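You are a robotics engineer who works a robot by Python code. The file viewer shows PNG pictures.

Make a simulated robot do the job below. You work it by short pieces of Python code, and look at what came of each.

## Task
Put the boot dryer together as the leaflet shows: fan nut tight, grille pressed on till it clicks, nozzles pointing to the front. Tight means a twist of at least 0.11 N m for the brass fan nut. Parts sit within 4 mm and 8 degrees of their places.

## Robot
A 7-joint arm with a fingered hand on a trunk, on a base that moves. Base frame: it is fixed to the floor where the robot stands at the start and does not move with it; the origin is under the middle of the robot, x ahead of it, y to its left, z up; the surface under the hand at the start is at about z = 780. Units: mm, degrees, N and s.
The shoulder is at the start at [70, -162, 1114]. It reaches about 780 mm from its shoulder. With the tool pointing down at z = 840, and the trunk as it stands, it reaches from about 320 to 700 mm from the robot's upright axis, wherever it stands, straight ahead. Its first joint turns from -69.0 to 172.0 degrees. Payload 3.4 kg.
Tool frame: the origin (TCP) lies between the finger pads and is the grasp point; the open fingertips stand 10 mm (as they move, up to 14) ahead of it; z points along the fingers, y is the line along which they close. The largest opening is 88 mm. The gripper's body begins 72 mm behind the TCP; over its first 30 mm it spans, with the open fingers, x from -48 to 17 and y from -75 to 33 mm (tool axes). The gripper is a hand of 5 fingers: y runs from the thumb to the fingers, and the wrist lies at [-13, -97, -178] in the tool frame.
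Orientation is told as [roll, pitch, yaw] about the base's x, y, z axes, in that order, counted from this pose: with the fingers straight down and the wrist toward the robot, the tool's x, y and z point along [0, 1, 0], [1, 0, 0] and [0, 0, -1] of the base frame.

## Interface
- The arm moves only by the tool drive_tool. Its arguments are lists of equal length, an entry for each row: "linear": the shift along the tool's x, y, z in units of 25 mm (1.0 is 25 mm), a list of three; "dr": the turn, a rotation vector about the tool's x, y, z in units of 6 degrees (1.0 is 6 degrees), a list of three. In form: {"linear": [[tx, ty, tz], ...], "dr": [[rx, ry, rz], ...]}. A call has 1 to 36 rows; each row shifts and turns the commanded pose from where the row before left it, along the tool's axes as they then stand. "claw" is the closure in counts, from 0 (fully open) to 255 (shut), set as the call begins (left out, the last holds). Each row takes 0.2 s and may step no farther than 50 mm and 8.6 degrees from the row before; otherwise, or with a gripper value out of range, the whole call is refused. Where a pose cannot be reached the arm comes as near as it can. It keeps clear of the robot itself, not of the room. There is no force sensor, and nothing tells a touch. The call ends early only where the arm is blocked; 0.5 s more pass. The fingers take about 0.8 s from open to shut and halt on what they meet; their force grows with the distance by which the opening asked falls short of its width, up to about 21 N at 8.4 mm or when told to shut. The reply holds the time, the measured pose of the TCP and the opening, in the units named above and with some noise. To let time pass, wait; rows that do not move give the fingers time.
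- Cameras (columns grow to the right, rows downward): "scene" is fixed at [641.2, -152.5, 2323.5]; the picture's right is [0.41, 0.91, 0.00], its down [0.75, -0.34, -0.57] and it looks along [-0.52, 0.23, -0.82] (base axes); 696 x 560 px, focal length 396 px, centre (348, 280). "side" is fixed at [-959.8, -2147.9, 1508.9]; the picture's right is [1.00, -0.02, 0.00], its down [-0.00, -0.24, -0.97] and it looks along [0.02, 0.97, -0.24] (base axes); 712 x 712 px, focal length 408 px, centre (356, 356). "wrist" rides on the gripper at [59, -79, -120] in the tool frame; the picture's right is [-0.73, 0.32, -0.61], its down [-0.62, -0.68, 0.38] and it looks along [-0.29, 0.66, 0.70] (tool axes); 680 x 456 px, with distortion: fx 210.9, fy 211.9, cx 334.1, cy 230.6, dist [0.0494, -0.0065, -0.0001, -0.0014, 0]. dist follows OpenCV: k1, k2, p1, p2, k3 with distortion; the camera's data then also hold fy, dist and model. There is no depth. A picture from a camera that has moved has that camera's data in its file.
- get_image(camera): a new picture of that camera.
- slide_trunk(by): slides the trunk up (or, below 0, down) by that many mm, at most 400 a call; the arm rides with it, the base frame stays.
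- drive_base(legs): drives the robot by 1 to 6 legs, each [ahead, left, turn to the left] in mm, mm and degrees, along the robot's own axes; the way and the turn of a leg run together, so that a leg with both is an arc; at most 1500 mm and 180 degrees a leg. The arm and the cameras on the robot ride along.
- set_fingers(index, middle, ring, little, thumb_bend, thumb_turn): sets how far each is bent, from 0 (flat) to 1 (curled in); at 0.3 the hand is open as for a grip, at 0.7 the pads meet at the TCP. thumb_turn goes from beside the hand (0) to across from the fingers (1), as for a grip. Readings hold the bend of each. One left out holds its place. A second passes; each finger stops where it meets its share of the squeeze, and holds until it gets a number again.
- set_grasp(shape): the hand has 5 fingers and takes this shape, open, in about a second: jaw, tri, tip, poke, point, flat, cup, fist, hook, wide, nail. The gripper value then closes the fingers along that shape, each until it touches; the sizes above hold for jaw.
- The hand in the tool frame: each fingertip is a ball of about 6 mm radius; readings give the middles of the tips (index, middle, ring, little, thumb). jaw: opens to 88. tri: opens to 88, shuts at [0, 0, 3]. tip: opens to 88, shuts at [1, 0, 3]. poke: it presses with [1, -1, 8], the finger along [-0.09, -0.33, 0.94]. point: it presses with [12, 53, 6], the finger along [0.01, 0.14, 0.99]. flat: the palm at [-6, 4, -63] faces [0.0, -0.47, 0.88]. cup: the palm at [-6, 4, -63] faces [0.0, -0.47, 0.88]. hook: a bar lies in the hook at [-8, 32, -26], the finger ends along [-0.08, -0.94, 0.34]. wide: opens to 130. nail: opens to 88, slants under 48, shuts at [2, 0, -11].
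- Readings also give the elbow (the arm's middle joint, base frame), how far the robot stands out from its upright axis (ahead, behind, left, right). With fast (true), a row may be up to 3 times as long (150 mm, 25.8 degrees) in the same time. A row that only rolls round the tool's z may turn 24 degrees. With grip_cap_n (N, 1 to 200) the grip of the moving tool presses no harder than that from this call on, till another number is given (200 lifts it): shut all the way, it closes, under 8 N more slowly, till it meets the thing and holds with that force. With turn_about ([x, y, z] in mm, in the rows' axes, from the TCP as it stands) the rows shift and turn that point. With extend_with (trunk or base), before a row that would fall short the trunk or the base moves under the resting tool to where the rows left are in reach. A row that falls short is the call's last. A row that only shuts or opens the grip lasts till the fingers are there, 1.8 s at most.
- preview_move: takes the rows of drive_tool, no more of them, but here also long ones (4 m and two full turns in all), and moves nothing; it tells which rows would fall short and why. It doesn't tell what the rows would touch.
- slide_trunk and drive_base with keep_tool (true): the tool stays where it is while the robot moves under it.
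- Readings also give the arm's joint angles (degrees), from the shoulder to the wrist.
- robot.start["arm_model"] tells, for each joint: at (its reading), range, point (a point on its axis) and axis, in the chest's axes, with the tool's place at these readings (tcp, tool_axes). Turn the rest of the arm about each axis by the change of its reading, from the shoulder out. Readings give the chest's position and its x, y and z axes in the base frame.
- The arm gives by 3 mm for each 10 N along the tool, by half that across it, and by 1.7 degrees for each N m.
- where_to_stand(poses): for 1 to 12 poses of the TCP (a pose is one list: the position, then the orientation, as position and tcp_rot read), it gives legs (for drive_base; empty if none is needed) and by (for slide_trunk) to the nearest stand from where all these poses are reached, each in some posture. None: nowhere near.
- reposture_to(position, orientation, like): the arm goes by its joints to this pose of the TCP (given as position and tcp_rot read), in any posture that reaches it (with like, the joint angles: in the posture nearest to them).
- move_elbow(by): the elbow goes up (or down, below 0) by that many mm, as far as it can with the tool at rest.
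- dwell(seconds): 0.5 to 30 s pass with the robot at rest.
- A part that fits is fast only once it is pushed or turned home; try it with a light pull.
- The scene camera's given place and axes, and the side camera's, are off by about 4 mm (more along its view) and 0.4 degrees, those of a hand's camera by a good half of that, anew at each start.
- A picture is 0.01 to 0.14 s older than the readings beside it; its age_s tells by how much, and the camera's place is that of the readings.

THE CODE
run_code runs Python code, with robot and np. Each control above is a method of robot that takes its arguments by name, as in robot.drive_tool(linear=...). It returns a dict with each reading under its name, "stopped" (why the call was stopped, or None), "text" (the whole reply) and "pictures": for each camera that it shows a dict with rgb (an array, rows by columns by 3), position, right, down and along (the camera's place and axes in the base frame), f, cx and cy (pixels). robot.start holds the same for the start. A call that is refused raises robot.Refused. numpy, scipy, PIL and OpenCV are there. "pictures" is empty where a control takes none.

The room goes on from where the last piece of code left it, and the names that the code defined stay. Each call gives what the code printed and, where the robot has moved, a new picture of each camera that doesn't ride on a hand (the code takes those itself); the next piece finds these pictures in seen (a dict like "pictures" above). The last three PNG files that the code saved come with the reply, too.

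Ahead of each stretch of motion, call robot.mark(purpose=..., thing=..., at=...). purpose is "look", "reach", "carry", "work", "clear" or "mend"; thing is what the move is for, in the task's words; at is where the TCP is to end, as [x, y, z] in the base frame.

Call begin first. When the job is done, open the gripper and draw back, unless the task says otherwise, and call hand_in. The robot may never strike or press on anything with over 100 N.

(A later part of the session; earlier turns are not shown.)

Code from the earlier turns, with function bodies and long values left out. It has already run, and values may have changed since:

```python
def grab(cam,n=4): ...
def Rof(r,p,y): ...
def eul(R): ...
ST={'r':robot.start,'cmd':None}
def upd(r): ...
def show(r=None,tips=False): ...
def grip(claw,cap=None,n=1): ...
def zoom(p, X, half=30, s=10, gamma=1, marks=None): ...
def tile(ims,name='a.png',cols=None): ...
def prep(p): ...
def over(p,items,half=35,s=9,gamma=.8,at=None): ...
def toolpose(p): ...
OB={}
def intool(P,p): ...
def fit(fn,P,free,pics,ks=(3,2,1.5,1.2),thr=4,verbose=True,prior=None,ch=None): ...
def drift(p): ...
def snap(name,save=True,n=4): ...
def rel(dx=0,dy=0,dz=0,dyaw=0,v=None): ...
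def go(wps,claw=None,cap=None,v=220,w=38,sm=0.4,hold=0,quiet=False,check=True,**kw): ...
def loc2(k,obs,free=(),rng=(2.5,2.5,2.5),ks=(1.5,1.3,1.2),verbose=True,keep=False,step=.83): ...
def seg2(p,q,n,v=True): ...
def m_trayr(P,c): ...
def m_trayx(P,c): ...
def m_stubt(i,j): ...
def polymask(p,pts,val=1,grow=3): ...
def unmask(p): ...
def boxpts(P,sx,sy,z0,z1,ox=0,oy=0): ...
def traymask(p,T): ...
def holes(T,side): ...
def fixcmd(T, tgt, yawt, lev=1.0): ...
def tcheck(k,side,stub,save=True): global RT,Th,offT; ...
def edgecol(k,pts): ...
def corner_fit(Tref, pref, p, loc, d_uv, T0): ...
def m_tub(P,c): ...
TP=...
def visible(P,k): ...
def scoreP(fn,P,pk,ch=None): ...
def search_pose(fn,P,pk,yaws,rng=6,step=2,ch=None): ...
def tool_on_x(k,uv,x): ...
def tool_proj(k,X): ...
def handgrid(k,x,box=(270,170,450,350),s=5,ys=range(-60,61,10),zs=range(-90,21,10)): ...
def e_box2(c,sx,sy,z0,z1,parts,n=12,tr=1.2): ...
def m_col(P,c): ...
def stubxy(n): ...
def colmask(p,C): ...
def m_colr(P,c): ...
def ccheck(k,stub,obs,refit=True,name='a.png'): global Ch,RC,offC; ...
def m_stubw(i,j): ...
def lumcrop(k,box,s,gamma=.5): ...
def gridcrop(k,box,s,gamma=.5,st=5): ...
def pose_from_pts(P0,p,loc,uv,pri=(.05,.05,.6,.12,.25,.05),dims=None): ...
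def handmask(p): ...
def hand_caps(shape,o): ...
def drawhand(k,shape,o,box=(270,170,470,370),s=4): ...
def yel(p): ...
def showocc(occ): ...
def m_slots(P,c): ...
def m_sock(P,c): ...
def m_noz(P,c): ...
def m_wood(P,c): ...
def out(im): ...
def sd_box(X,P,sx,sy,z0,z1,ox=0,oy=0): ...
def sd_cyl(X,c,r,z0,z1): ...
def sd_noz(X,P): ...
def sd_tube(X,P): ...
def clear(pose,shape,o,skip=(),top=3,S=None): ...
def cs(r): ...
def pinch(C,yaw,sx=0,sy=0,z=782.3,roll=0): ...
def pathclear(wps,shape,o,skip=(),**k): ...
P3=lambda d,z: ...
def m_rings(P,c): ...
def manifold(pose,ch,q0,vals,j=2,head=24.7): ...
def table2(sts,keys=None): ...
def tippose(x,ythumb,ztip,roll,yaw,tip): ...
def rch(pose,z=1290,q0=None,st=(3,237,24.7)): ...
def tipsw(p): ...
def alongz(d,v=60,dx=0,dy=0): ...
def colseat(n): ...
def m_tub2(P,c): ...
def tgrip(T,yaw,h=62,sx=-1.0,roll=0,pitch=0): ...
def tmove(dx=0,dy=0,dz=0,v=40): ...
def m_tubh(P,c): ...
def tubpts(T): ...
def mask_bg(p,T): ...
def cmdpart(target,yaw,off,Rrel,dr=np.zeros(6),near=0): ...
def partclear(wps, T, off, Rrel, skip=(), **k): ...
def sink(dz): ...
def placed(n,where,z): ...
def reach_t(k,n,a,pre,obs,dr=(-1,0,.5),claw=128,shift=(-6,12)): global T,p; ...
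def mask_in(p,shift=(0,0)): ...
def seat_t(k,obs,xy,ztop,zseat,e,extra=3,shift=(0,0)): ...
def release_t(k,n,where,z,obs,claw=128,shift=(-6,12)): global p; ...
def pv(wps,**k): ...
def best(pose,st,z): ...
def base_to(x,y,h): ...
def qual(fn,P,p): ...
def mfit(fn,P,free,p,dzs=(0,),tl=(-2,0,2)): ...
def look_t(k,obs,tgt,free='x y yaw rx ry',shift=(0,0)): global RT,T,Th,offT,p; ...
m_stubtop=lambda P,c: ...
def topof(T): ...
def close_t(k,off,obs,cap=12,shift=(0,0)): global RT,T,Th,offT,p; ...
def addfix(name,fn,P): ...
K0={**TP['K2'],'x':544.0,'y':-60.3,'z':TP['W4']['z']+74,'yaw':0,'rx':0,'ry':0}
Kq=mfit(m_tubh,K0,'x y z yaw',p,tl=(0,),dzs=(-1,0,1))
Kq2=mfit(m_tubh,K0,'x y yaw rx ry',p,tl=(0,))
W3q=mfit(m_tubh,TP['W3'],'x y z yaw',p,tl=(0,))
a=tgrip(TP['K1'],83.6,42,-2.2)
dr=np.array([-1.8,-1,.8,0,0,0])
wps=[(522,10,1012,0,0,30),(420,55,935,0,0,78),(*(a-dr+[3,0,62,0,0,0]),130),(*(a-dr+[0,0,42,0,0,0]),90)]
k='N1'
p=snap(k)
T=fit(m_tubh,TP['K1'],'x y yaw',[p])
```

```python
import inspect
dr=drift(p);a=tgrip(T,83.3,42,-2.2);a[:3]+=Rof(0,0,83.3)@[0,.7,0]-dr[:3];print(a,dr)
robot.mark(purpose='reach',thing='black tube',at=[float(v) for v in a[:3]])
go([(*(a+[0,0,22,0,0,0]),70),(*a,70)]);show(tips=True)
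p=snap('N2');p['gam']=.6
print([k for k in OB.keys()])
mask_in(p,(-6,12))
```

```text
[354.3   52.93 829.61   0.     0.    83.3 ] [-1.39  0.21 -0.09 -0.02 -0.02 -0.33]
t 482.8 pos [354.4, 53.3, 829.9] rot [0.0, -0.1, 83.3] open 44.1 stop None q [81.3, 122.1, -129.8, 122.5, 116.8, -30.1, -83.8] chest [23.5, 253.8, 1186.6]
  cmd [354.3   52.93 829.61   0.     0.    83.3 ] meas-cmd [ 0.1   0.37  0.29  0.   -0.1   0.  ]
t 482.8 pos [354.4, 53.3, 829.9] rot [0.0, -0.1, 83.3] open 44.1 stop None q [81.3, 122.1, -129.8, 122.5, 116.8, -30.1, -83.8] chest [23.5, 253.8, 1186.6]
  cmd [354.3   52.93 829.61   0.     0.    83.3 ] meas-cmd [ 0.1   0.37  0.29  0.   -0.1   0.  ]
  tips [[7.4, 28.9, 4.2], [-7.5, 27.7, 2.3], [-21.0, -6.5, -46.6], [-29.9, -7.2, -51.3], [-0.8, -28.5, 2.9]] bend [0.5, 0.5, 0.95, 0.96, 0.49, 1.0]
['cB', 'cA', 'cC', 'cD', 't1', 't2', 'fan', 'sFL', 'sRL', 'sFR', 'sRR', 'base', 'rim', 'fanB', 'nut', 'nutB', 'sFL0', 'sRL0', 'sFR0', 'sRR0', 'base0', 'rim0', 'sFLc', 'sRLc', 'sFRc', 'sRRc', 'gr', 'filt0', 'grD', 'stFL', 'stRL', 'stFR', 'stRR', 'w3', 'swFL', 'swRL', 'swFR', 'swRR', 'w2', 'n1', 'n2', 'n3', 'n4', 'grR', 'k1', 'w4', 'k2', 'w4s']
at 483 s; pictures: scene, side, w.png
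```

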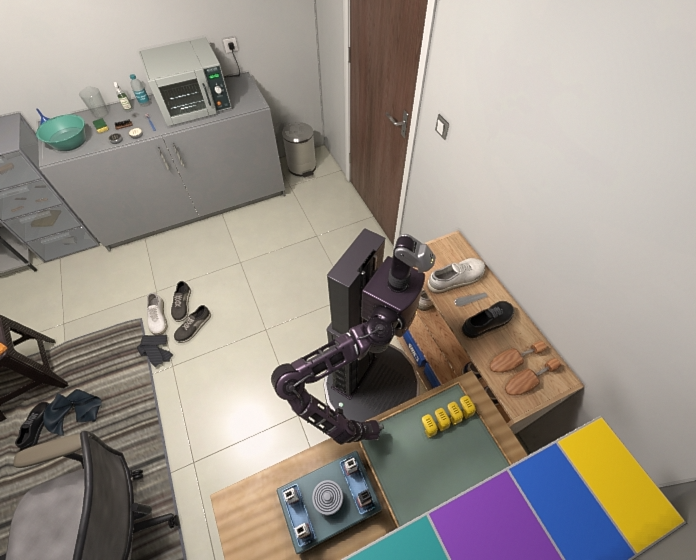

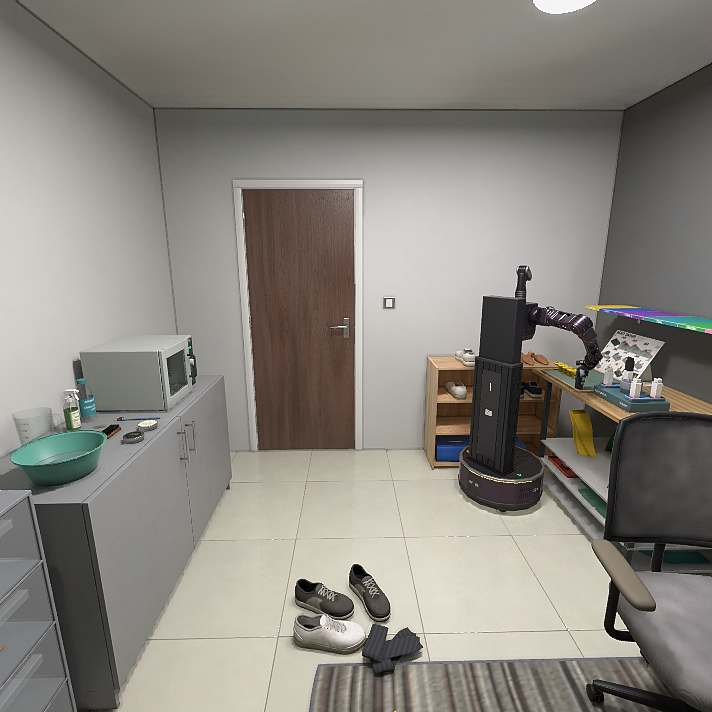

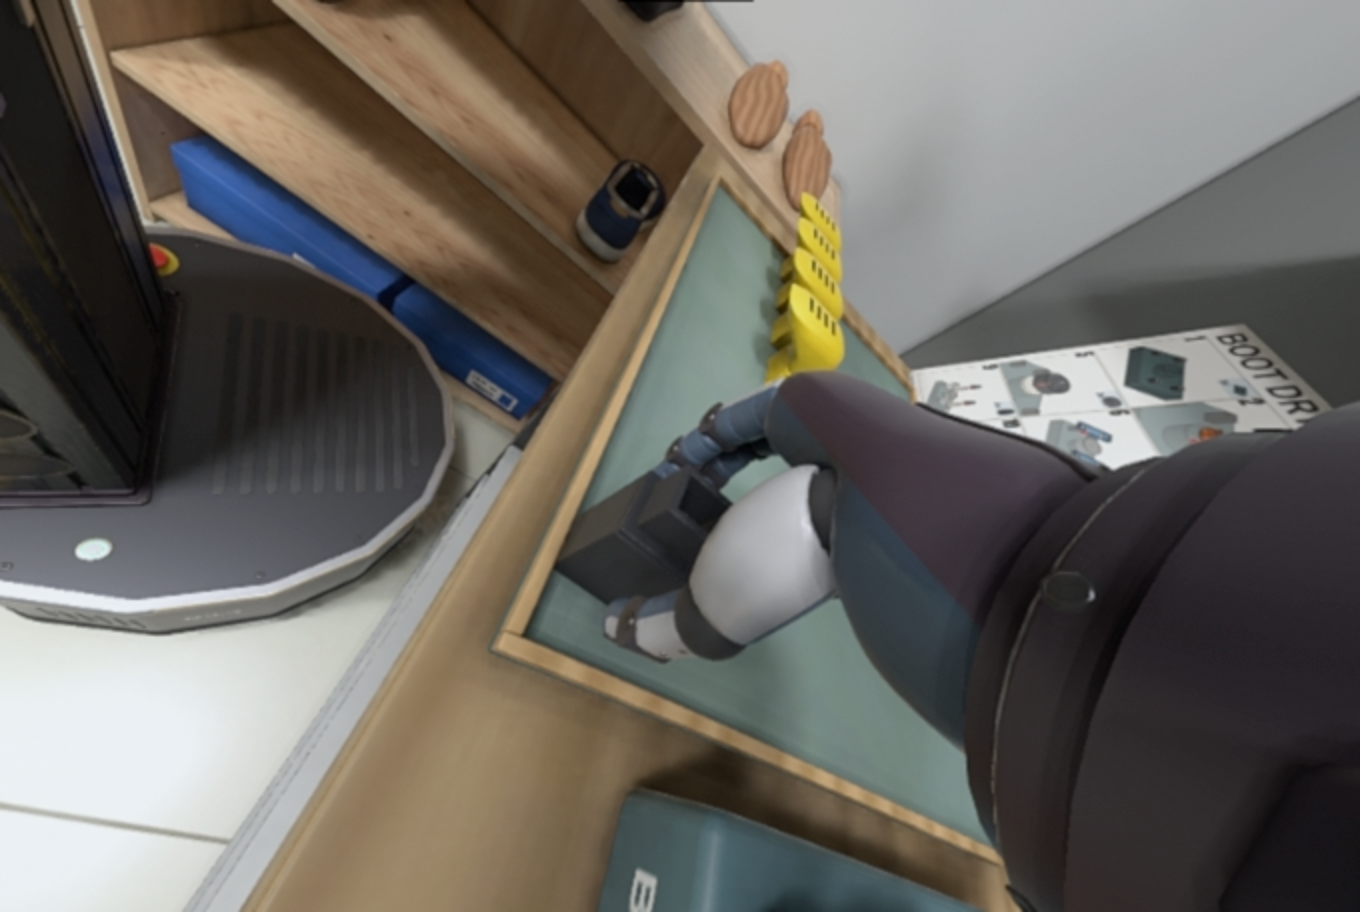

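```python
loc2('N2',['k1','n1','n2'])
T=mfit(m_tubh,{**TP['K1'],'rx':0,'ry':0},'x y yaw',p,tl=(0,));off,Rr=intool(T,p);print(T,off,(T['yaw']-eul(toolpose(p)[1])[2]+45)%90-45)
tile([over(p,[(m_tubh,T)],65,7,.55)],'a.png')
```

```text
N2 c-HE [-0.33 -0.91  0.4   0.07  0.01 -0.05] sd [0.14 0.22 0.25]
res k1/N2:79:0.31 n1/N2:72:0.42 n2/N2:72:0.40
grid [-0.01  0.82  0.82] tool [353.85  51.93 829.02] [-0.04 -0.02 83.26] drift [-0.45 -0.99 -0.59 -0.04 -0.02 -0.04]
q [50]
x=350.62(0.07) y=52.65(0.10) yaw=82.53(0.24) | n 81 res 0.22
{'z': 787.52, 'sx': 26.7, 'sy': 32.6, 'h': 54.02897255807115, 'tx': 19.5, 'ty': 25.4, 'H': 70.9979048523185, 'ix': 14.3, 'iy': 20.4, 'x': 350.6187201552943, 'y': 52.64694832743586, 'yaw': 82.52664398849328, 'rx': 0, 'ry': 0} [ 3.33  0.31 41.5 ] -0.7326807121082766
at 483 s; pictures: a.png
```

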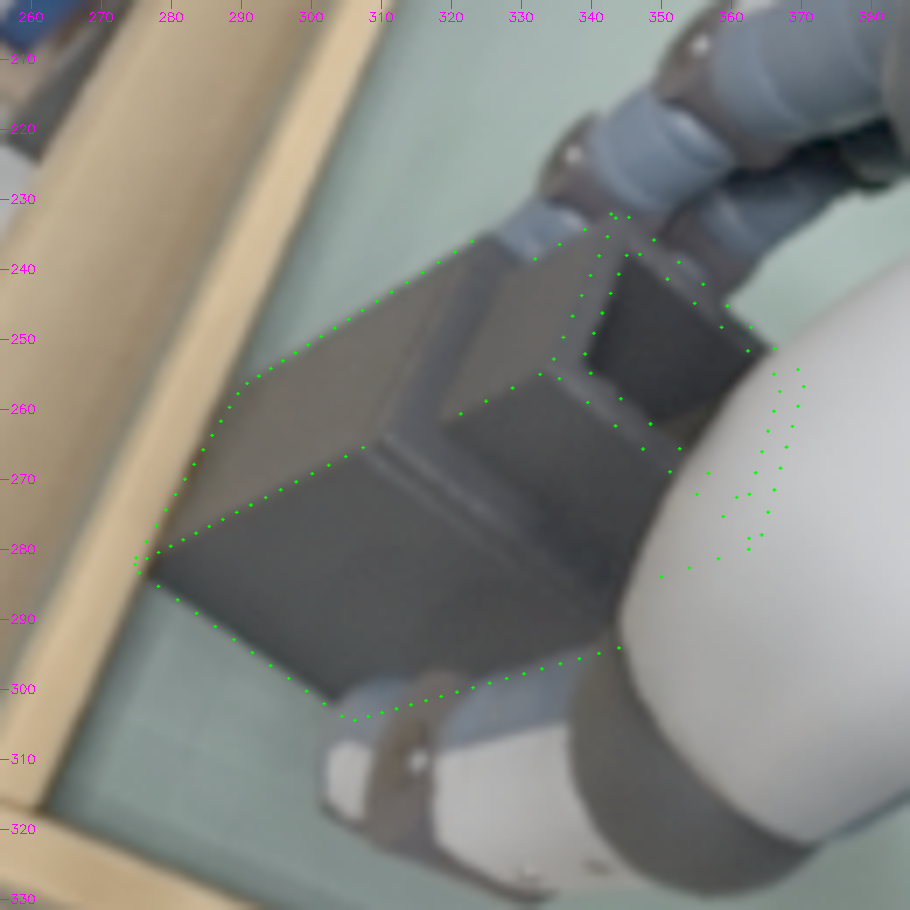

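```python
go([tmove(1.0,0.5,0)],claw=255,cap=12,hold=4,quiet=True);show(tips=True)
p0=p;p=snap('N3',False);p['gam']=.6
mask_bg(p,T);loc2('N3',['n1','n2','n3'])
mask_in(p,(0,0));T=mfit(m_tubh,{**T,'rx':0,'ry':0},'x y yaw rx ry',p,tl=(-1.5,0,1.5));Th=dict(T);offT,RT=intool(T,p);print('off',offT)
tile([over(p,[(m_tubh,T)],60,8,.5)],'a.png')
```

```text
t 485.1 pos [353.9, 52.0, 829.4] rot [0.0, 0.0, 83.3] open 20.3 stop None q [81.2, 122.2, -129.9, 122.6, 116.8, -30.0, -83.8] chest [23.6, 253.8, 1186.6]
  cmd [353.36  53.54 829.61   0.     0.    83.3 ] meas-cmd [ 0.54 -1.54 -0.21  0.    0.    0.  ]
  tips [[7.9, 13.9, 3.7], [-7.0, 16.0, 3.2], [-20.9, -5.3, -53.2], [-30.2, -7.0, -58.1], [-0.2, -20.0, 2.5]] bend [0.62, 0.61, 1.0, 1.0, 0.58, 1.0]

N3 c-HE [ 0.02 -0.03  0.46  0.03  0.   -0.  ] sd [0.35 0.64 0.31]
res n1/N3:72:0.41 n2/N3:72:0.39 n3/N3:72:0.66
grid [ 0.82  1.65 -0.01] tool [352.89  51.98 829.02] [-0.01 -0.02 83.19] drift [-0.47 -1.56 -0.59 -0.01 -0.02 -0.11]
q [30, 30, 29, 29, 25, 24, 23, 23, 22]
x=350.56(0.16) y=50.70(0.19) yaw=79.68(0.53) rx=0.02(0.19) ry=-0.79(0.20) | n 65 res 0.21
off [ 2.17 -1.57 41.5 ]
at 485 s; pictures: scene, side, a.png
```

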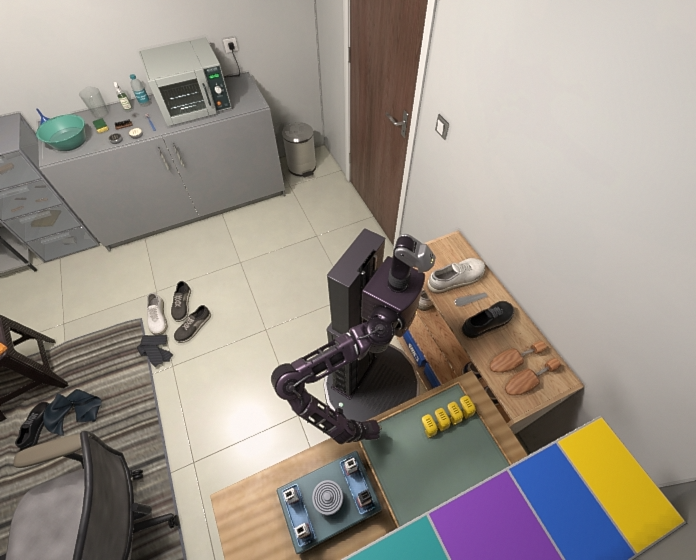

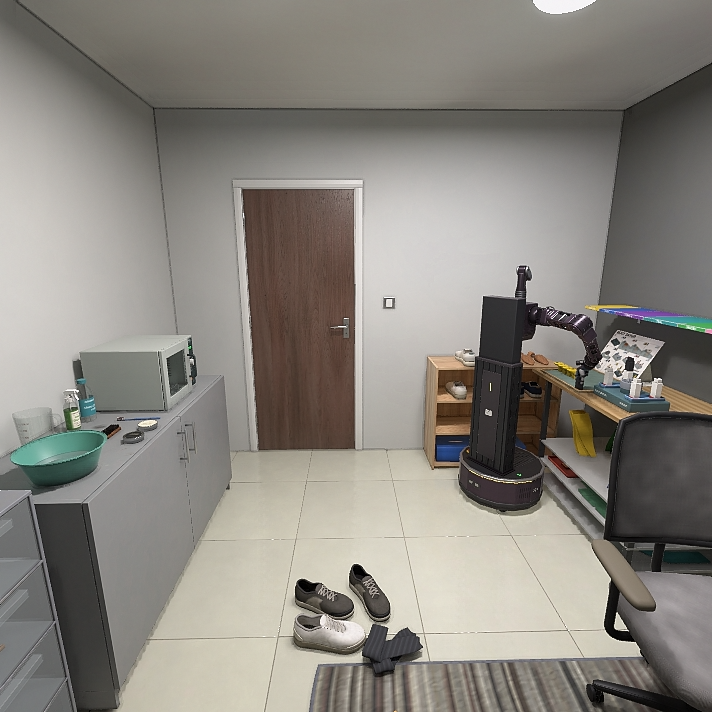

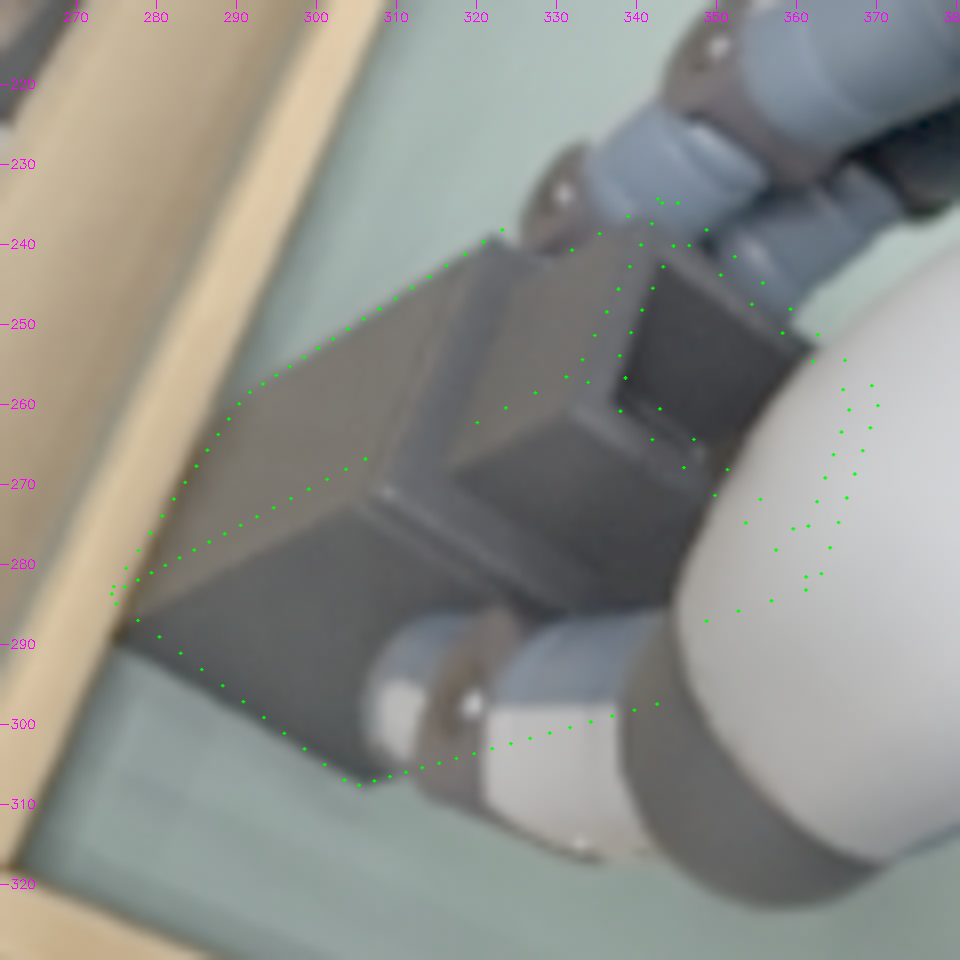

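```python
o=[]
for yw in (82,85,88,91,94):
  for dy in (-4.5,-3,-1.5):
    for dx in (-1,0.5):
        Q=fit(m_tubh,{**TP['K1'],'x':350.6+dx,'y':52.65+dy,'yaw':yw,'rx':0,'ry':0},'x y yaw rx ry',[p],ks=(2,1.5,1.2),verbose=False);o.append((qual(m_tubh,Q,p),Q))
o.sort(key=lambda a:-a[0])
for q,Q in o[:6]: print(round(q),[round(Q[k],2) for k in 'x y yaw rx ry'.split()])
T=o[0][1];tile([over(p,[(m_tubh,T)],60,8,.5)],'a.png');print(intool(T,p)[0])
```

```text
51 [350.24, 49.26, 86.27, 0.23, -0.81]
51 [350.24, 49.26, 86.28, 0.23, -0.81]
51 [350.25, 49.25, 86.35, 0.23, -0.82]
50 [350.25, 49.26, 86.31, 0.23, -0.84]
50 [350.25, 49.26, 86.32, 0.23, -0.84]
50 [350.25, 49.26, 86.32, 0.23, -0.84]
[ 2.32 -3.04 41.49]
at 485 s; pictures: a.png
```

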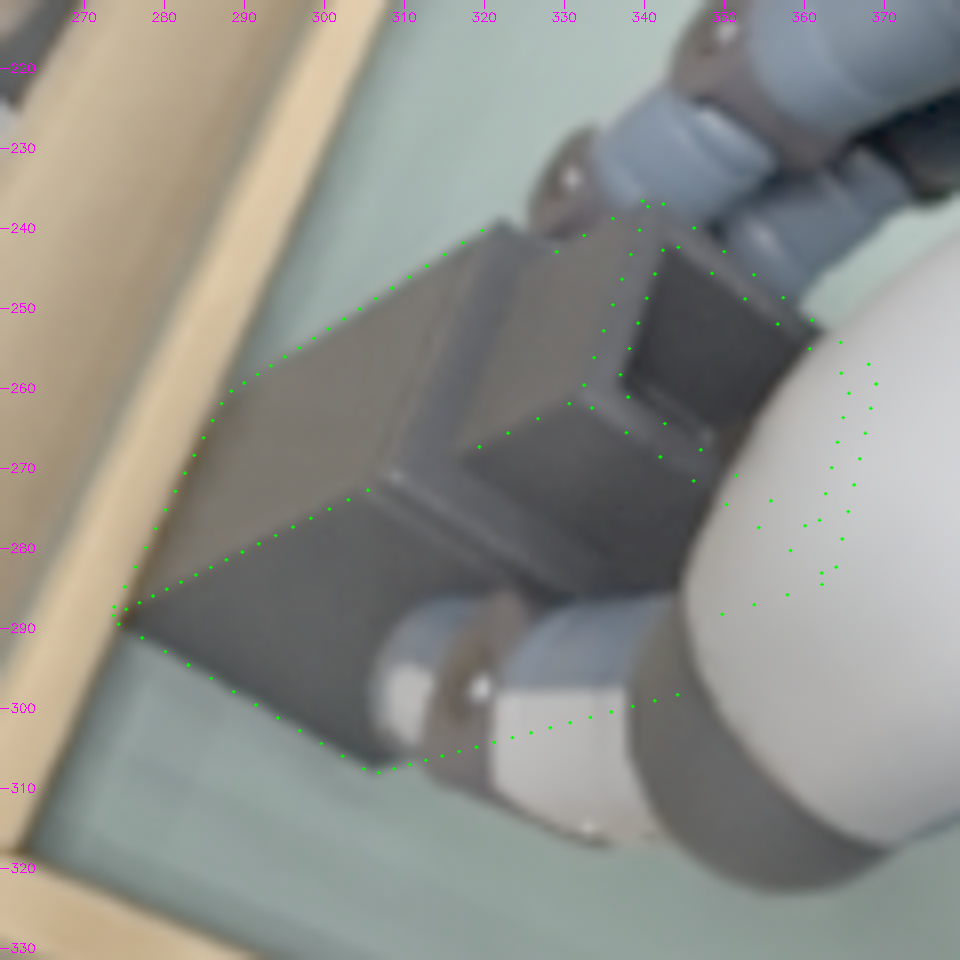

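```python
Th=dict(T);offT,RT=intool(T,p)
print(TP['W3'],topof(TP['W3']))
top=topof(TP['W3']);h=cmdpart([*top[:2],top[2]+5],0,offT,RT);print(h)
for st in [(25,55,22),(25,20,25),(25,40,24)]:
  for cz in (1300,1330,1360): print(st,cz,best(h,st,cz))
```

```text
{'z': 850.5, 'sx': 27.1, 'sy': 33.0, 'h': 73.5, 'tx': 19.8, 'ty': 25.7, 'H': 91.09928273547929, 'ix': 14.1, 'iy': 20.3, 'x': 543.4, 'y': -270.1, 'yaw': 0, 'rx': 0, 'ry': 0} [ 543.4 -270.1  941.6]
[ 546.5  -273.14  988.04    0.76    0.3    -3.08]
(25, 55, 22) 1300     m39(4) q4 105 ez 1302
(25, 55, 22) 1330     m42(4) q4 102 ez 1350
(25, 55, 22) 1360     m46(4) q4  98 ez 1355
(25, 20, 25) 1300     m33(4) q4 111 ez 1302
(25, 20, 25) 1330     m36(4) q4 108 ez 1327
(25, 20, 25) 1360     m40(4) q4 104 ez 1361
(25, 40, 24) 1300     m36(4) q4 108 ez 1299
(25, 40, 24) 1330     m39(4) q4 105 ez 1357
(25, 40, 24) 1360     m43(4) q4 101 ez 1361
at 485 s; pictures: none, as the robot has not moved
```

```python
THING='black tube'
robot.mark(purpose='carry',thing=THING,at=[546.5,-273.1,966.0])
c=ST['cmd'].copy()
go([(*(c+[1.5,0,10,0,0,0]),50),(*(c+[6,0,42,0,0,0]),110)],quiet=True);show()
assert ST['r']['opening']>15
upd(robot.slide_trunk(by=140));ST['cmd'][2]+=140;show()
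assert ST['r']['opening']>15
base_to(25,55,22)
p=snap('N4');p['gam']=.6
```

```text
t 486.5 pos [357.6, 52.0, 873.2] rot [0.1, 0.0, 83.3] open 20.4 stop None q [76.5, 126.3, -118.4, 127.1, 117.1, -35.9, -79.2] chest [23.5, 253.8, 1186.6]
  cmd [359.36  53.54 871.61   0.     0.    83.3 ] meas-cmd [-1.76 -1.54  1.59  0.1   0.    0.  ]
t 488.8 pos [357.6, 51.2, 1010.9] rot [0.0, -0.1, 83.3] open 0.1 stop None q [76.1, 126.6, -117.6, 127.4, 117.5, -36.1, -79.3] chest [24.7, 253.7, 1323.4]
  cmd [ 359.36   53.54 1011.61    0.      0.     83.3 ] meas-cmd [-1.76 -2.34 -0.71  0.   -0.1   0.  ]
Traceback (most recent call last):
  File "code249", line 7, in <module>
    assert ST['r']['opening']>15
           ^^^^^^^^^^^^^^^^^^^^^
AssertionError
at 489 s; pictures: scene, side
```

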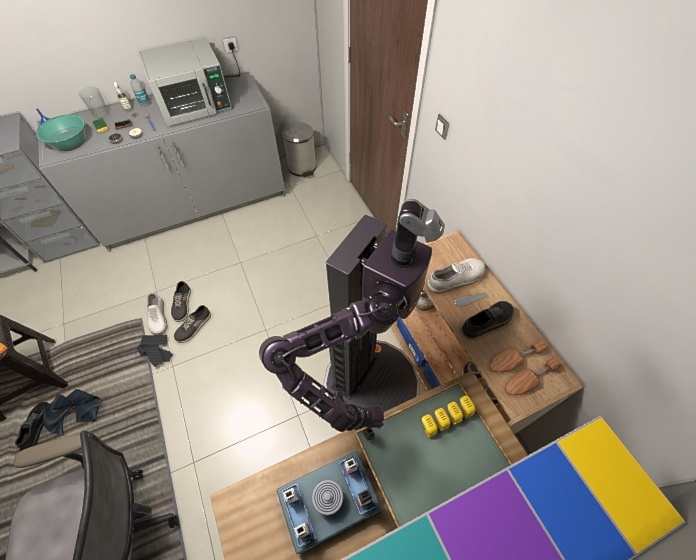

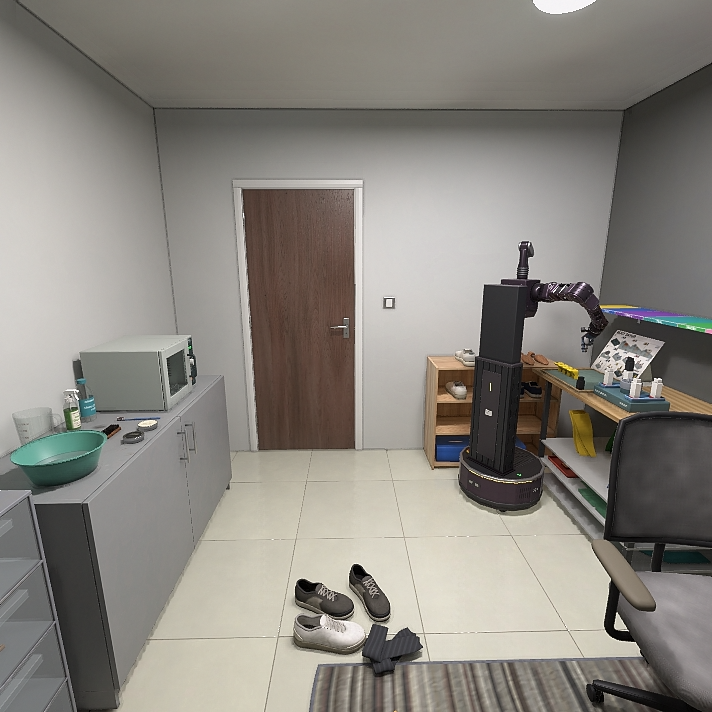

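```python
p=snap('N4');p['gam']=.6
s=grab('side',4);sc=grab('scene',4)
tile([zoom(s,[582,378],30,10,.7,[]),zoom(sc,[370,432],30,10,.7,[])],'a.png')
```

```text
at 493 s; pictures: w.png, a.png
```

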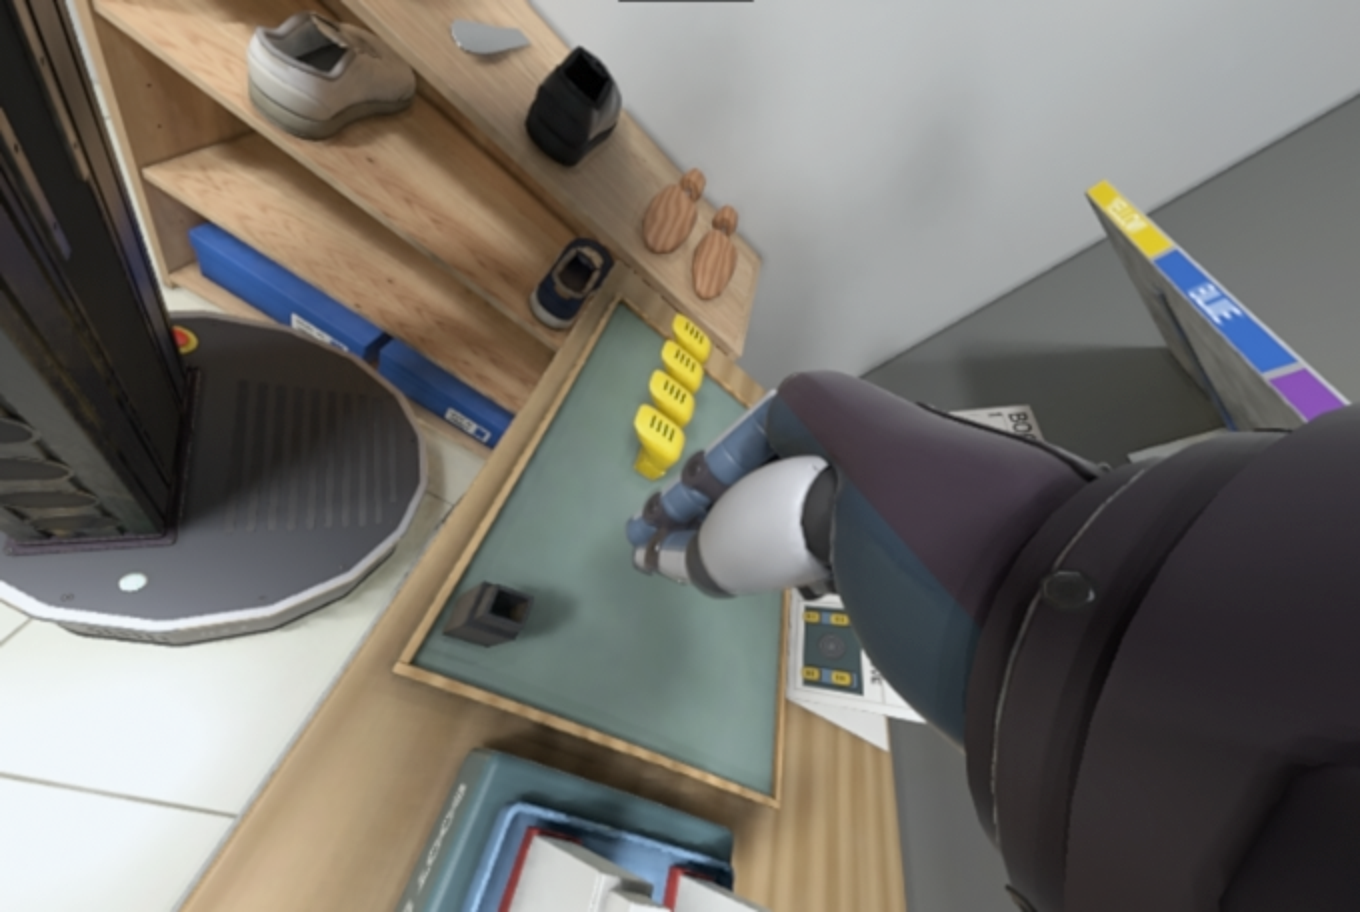

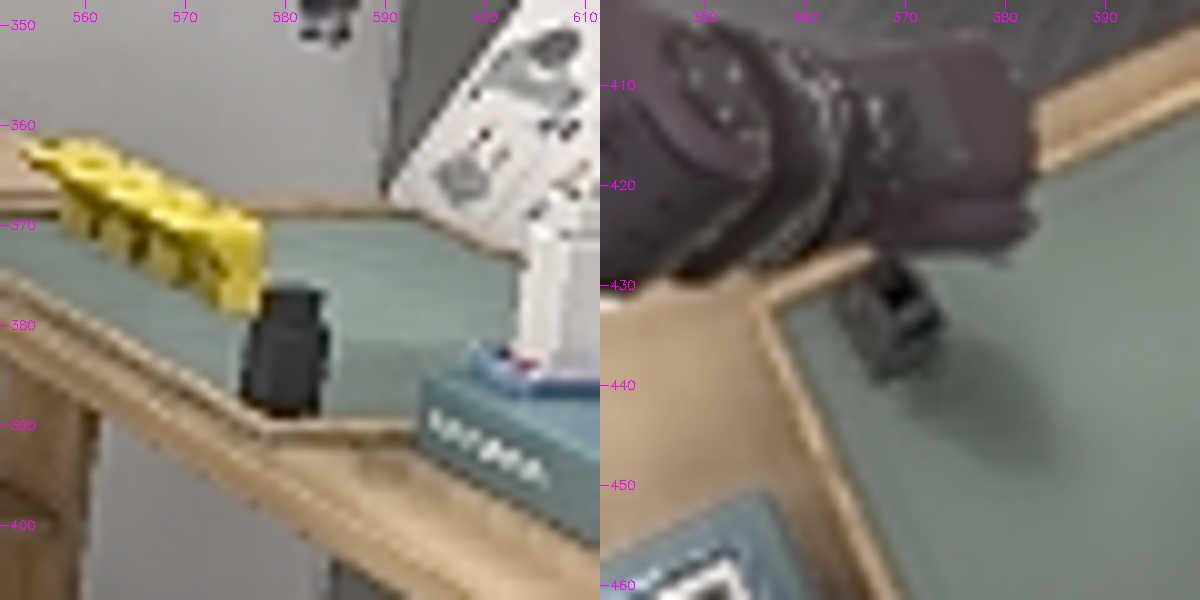

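```python
prep(p)
loc2('N4',['n1','n2','n3','n4'],rng=(3.3,3.3,3.3))
Q=search_pose(m_tubh,{**TP['K1'],'x':357,'y':52,'rx':0,'ry':0},[p],range(50,130,5),12,2)
T=fit(m_tubh,Q,'x y yaw',[p],ks=(2,1.5,1.2))
tile([over(p,[(m_tubh,T)],35,14,.5)],'a.png')
for cz in (1323,1280,1240,1187): print(cz,best(np.r_[tgrip(T,T['yaw'],42,-1)],(21.6,257,33.5),cz))
```

```text
N4 c-HE [ 0.39 -0.33  0.76  0.03  0.01 -0.  ] sd [0.34 0.55 0.5 ]
res n1/N4:72:0.26 n2/N4:72:0.29 n3/N4:72:0.37 n4/N4:72:0.44
grid [0.02 0.02 1.68] tool [ 356.98   50.99 1010.79] [ 0.02 -0.02 83.23] drift [-2.38 -2.55 -0.82  0.02 -0.02 -0.07]
[(567, 95), (553, 90), (531, 100), (529, 85), (521, 105)]
x=357.23(0.11) y=50.73(0.10) yaw=94.22(0.36) | n 131 res 0.24
1323     m50(4) q4  94 ez 1262
1280     m41(4) q4 103 ez 1263
1240     m34(4) q4 110 ez 1258
1187     m26(4) q4 118 ez 1222
at 493 s; pictures: a.png
```

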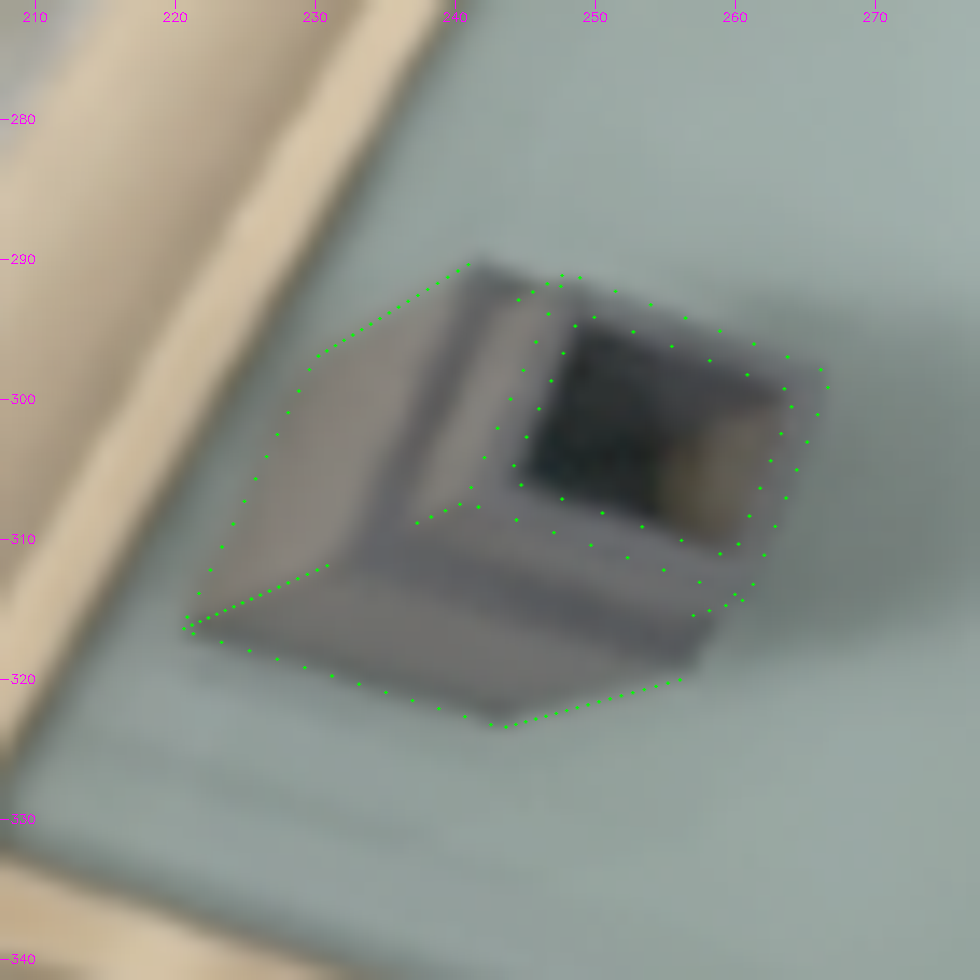

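```python
TP['K1'].update(x=T['x'],y=T['y'],yaw=T['yaw'],rx=0,ry=0);addfix('k1b',m_tubh,TP['K1'])
dr=drift(p);a=tgrip(T,T['yaw'],37,-1.0);a[:3]+=Rof(0,0,T['yaw'])@[0,.7,0]
print(cs(clear(a,'tri',44)),'|',cs(clear(a,'tri',23)))
a[:3]-=[-1.2,-1.0,-0.6]
wps=[(*(a+[0,0,75,0,0,0]),150),(*(a+[0,0,48,0,0,0]),110)]
print(pv(wps+[(*a,70)]))
robot.mark(purpose='mend',thing=THING,at=[float(v) for v in a[:3]])
go(wps,claw=128,cap=12,quiet=True);show(tips=True)
p=snap('N5',False);p['gam']=.6;mask_in(p,(-6,12));loc2('N5',['n1','n2','n3','k1b'],rng=(3.3,3.3,3.3))
T=mfit(m_tubh,{**TP['K1'],'rx':0,'ry':0},'x y yaw',p,tl=(0,));print(intool(T,p)[0])
tile([over(p,[(m_tubh,T)],55,8,.5)],'a.png')
```

```text
K1 3.8 @(-22, 3, -28) | wood 25.4 @(6, 28, 3) | W1 31.8 @(-13, -77, -153) | K1 -3.0 @(0, -18, 2) | wood 25.8 @(6, 18, 3) | W1 31.8 @(-13, -77, -153)
would fall short: row 7, 8, 9, 10 (row 7: joint 2, 3 at its end (1 is at the shoulder); short by 9.0 mm and 0.0 degrees; another posture of the arm reaches the last pose;
t 498.6 pos [358.4, 48.8, 874.6] rot [-0.1, -0.1, 94.1] open 42.8 stop None q [132.8, 146.2, -146.9, 103.7, 86.5, -71.5, -91.1] chest [23.9, 252.4, 1326.0]
  cmd [359.38  52.5  873.12   0.     0.    94.22] meas-cmd [-0.98 -3.7   1.48 -0.1  -0.1  -0.12]
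  tips [[7.3, 29.0, 2.9], [-7.3, 27.0, 3.2], [-21.5, -6.7, -46.8], [-30.5, -6.9, -52.0], [-0.7, -29.6, 1.9]] bend [0.5, 0.51, 0.95, 0.96, 0.52, 1.0]

N5 c-HE [0.62 0.97 1.14 0.05 0.01 0.01] sd [0.14 0.17 0.29]
res n1/N5:5:0.54 n2/N5:69:0.26 n3/N5:72:0.37 k1b/N5:128:0.27
grid [ 0.02 -1.64  2.51] tool [357.83  49.38 873.42] [-0.08 -0.05 93.98] drift [-1.54 -3.12  0.3  -0.08 -0.05 -0.24]
q [90]
x=357.24(0.06) y=50.68(0.08) yaw=94.10(0.26) | n 130 res 0.25
[ 0.62  1.26 85.9 ]
at 499 s; pictures: scene, side, a.png
```

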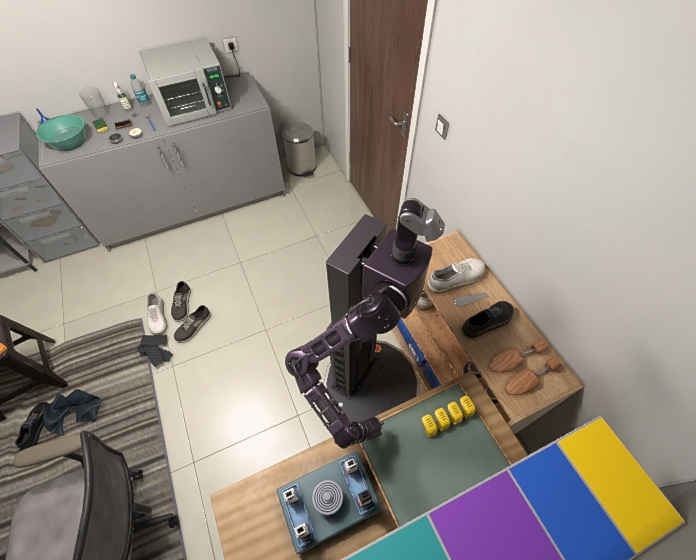

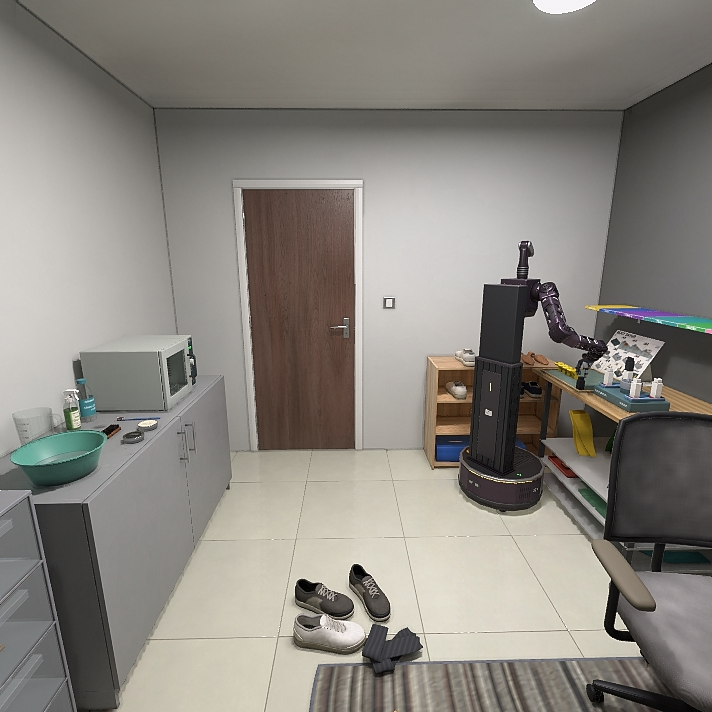

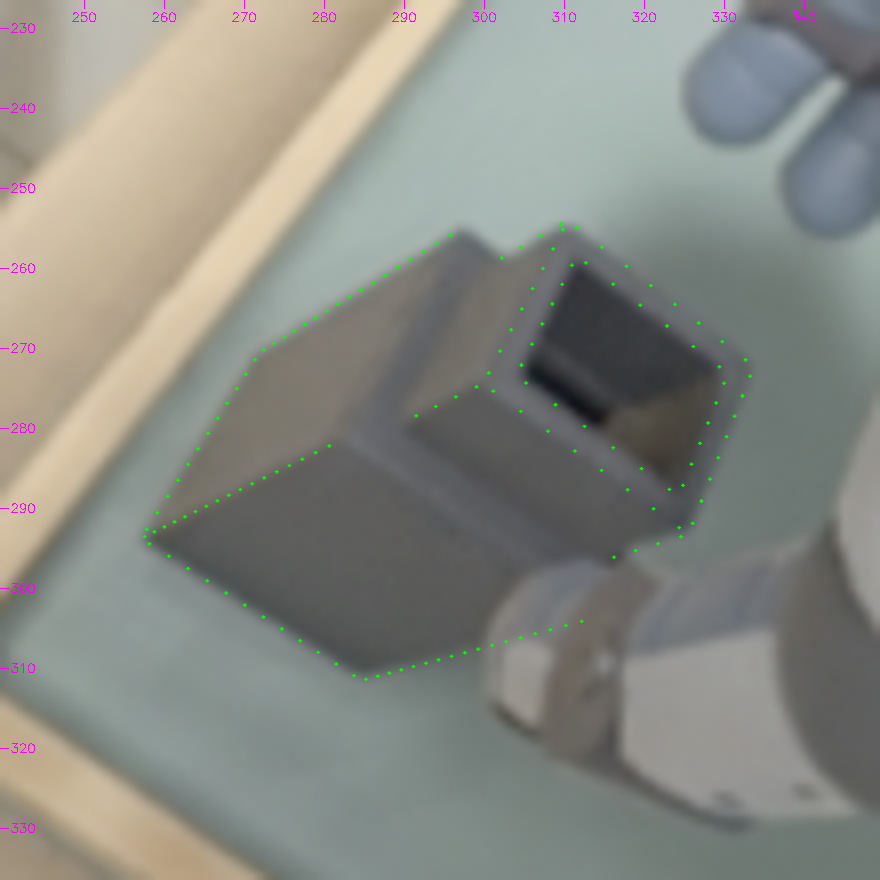

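```python
print({k:v for k,v in ST['r'].items() if 'elbow' in k})
sink(48.5)
p=snap('N6',False);p['gam']=.6;mask_in(p,(-6,12));loc2('N6',['n2','n3','k1b'])
T=mfit(m_tubh,{**TP['K1'],'rx':0,'ry':0},'x y yaw',p,tl=(0,));off=intool(T,p)[0];print(off)
tile([over(p,[(m_tubh,T)],55,8,.5)],'a.png')
print(pv([tmove(0,2,0)]))
```

```text
{'elbow': [135.9, -88.1, 1138.9]}
t 499.8 pos [357.9, 50.2, 826.0] rot [-0.1, 0.0, 94.1] open 42.8 stop None q [133.0, 146.6, -146.6, 104.0, 86.1, -72.0, -90.9] chest [23.3, 254.0, 1275.6]
  cmd [359.38  52.5  824.62   0.     0.    94.22] meas-cmd [-1.48 -2.3   1.38 -0.1   0.   -0.12]

N6 c-HE [-0.06  0.37  0.7   0.02  0.01  0.02] sd [0.14 0.21 0.26]
res n2/N6:72:0.29 n3/N6:72:0.41 k1b/N6:77:0.24
grid [-0.01 -0.01  0.82] tool [357.65  50.66 825.89] [-0.18 -0.01 94.02] drift [-1.73 -1.84  1.27 -0.18 -0.01 -0.2 ]
q [57]
x=357.23(0.06) y=50.64(0.10) yaw=93.91(0.24) | n 80 res 0.22
[ 0.54 -0.   38.37]
every row is in reach
at 500 s; pictures: scene, side, a.png
```

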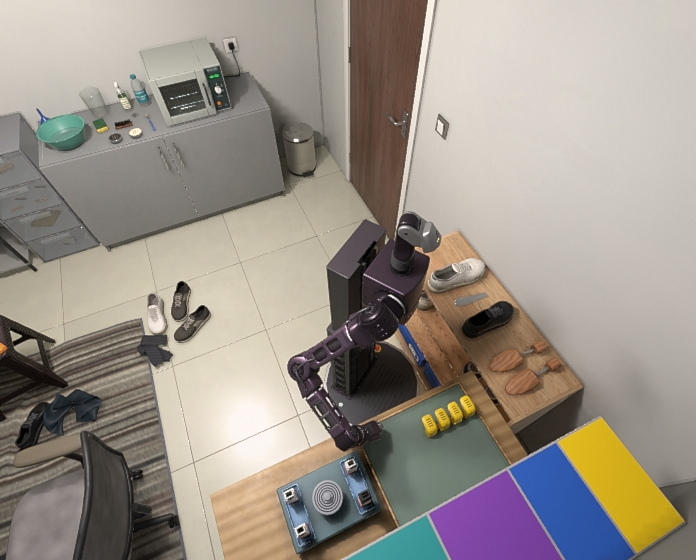

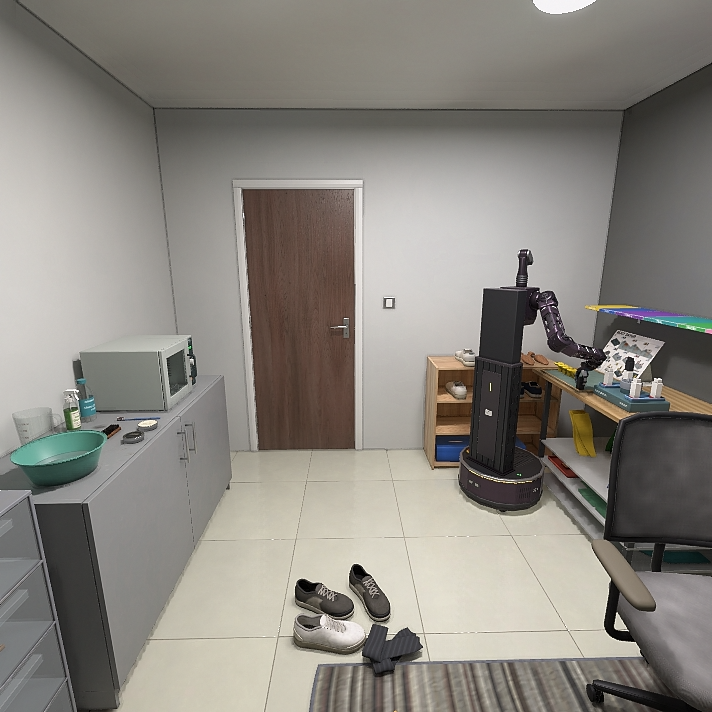

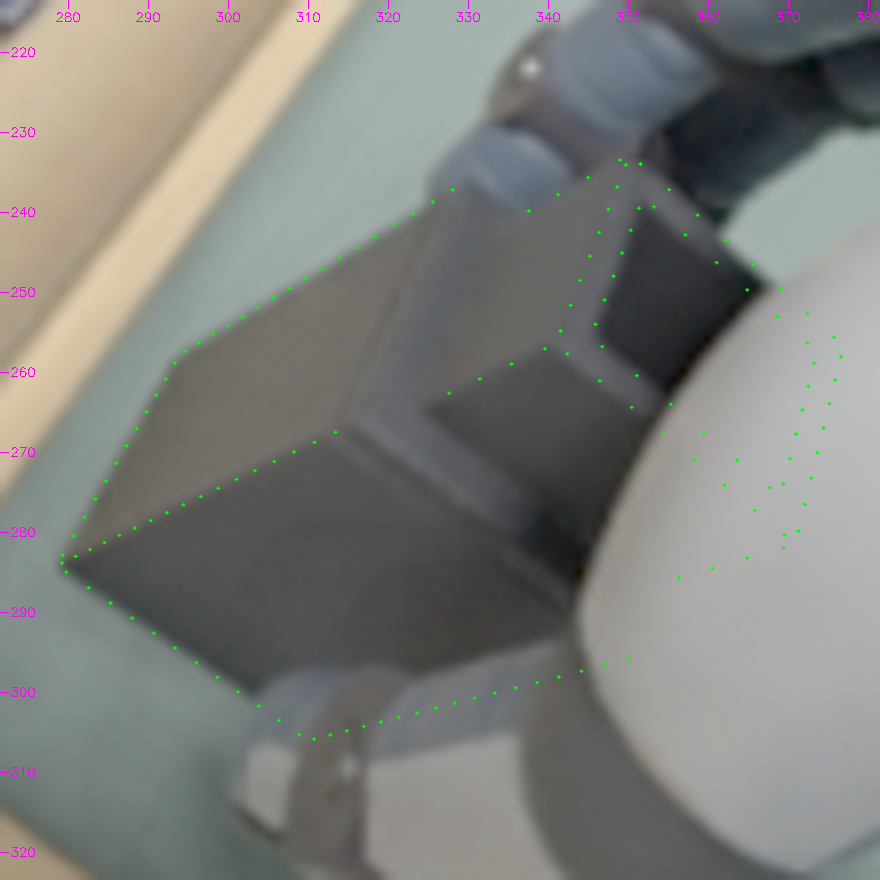

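```python
go([tmove(-0.6,0.8,0)],claw=255,cap=12,hold=4,quiet=True);show(tips=True)
p0=p;p=snap('N7',False);p['gam']=.6
mask_bg(p,T);loc2('N7',['n2','n3'])
def refit(P,p,yws=(-4,0,4),dys=(-3,-1.5,0,1.5),free='x y yaw rx ry'):
    o=[];R=toolpose(p)[1]
    for yw in yws:
        for dy in dys:
            d=R@[0,dy,0]
            Q=fit(m_tubh,{**P,'x':P['x']+d[0],'y':P['y']+d[1],'yaw':P['yaw']+yw},free,[p],ks=(2,1.5,1.2),verbose=False);o.append((qual(m_tubh,Q,p),Q))
    o.sort(key=lambda a:-a[0]);print([round(a[0]) for a in o[:6]],[round(o[0][1][k],2) for k in 'x y z yaw rx ry'.split()]);return o[0][1]
mask_in(p,(0,0));T=refit({**T,'rx':0,'ry':0},p);Th=dict(T);offT,RT=intool(T,p);print('off',offT)
tile([over(p,[(m_tubh,T)],60,8,.5)],'a.png')
c=ST['cmd'].copy()
print(pv([(*(c+[0,0,12,0,0,0]),50),(*(c+[0,0,100,0,0,-10]),130),(*(c+[-10,0,185,0,0,-25]),150)]))
```

```text
t 502.1 pos [359.2, 51.2, 824.8] rot [-0.1, 0.0, 94.1] open 23.1 stop None q [133.2, 146.5, -146.8, 104.0, 86.0, -71.9, -90.8] chest [23.4, 253.9, 1275.6]
  cmd [359.91  53.34 824.62   0.     0.    94.22] meas-cmd [-0.71 -2.14  0.18 -0.1   0.   -0.12]
  tips [[6.9, 16.9, 2.7], [-7.3, 16.5, 2.1], [-21.6, -6.1, -53.3], [-31.1, -5.9, -57.3], [0.3, -19.6, 2.5]] bend [0.61, 0.61, 1.0, 1.0, 0.59, 1.0]

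N7 c-HE [ 0.04 -0.04  0.4   0.01  0.01  0.  ] sd [0.41 0.65 0.34]
res n2/N7:72:0.18 n3/N7:72:0.39
grid [ 0.82  2.48 -0.01] tool [358.77  51.27 825.29] [-0.14 -0.06 94.05] drift [-1.15 -2.07  0.67 -0.14 -0.06 -0.17]
[61, 61, 61, 61, 61, 61] [358.33, 49.65, 787.52, 92.69, -0.08, 0.19]
off [ 0.64 -1.62 37.77]
every row is in reach
at 502 s; pictures: scene, side, a.png
```

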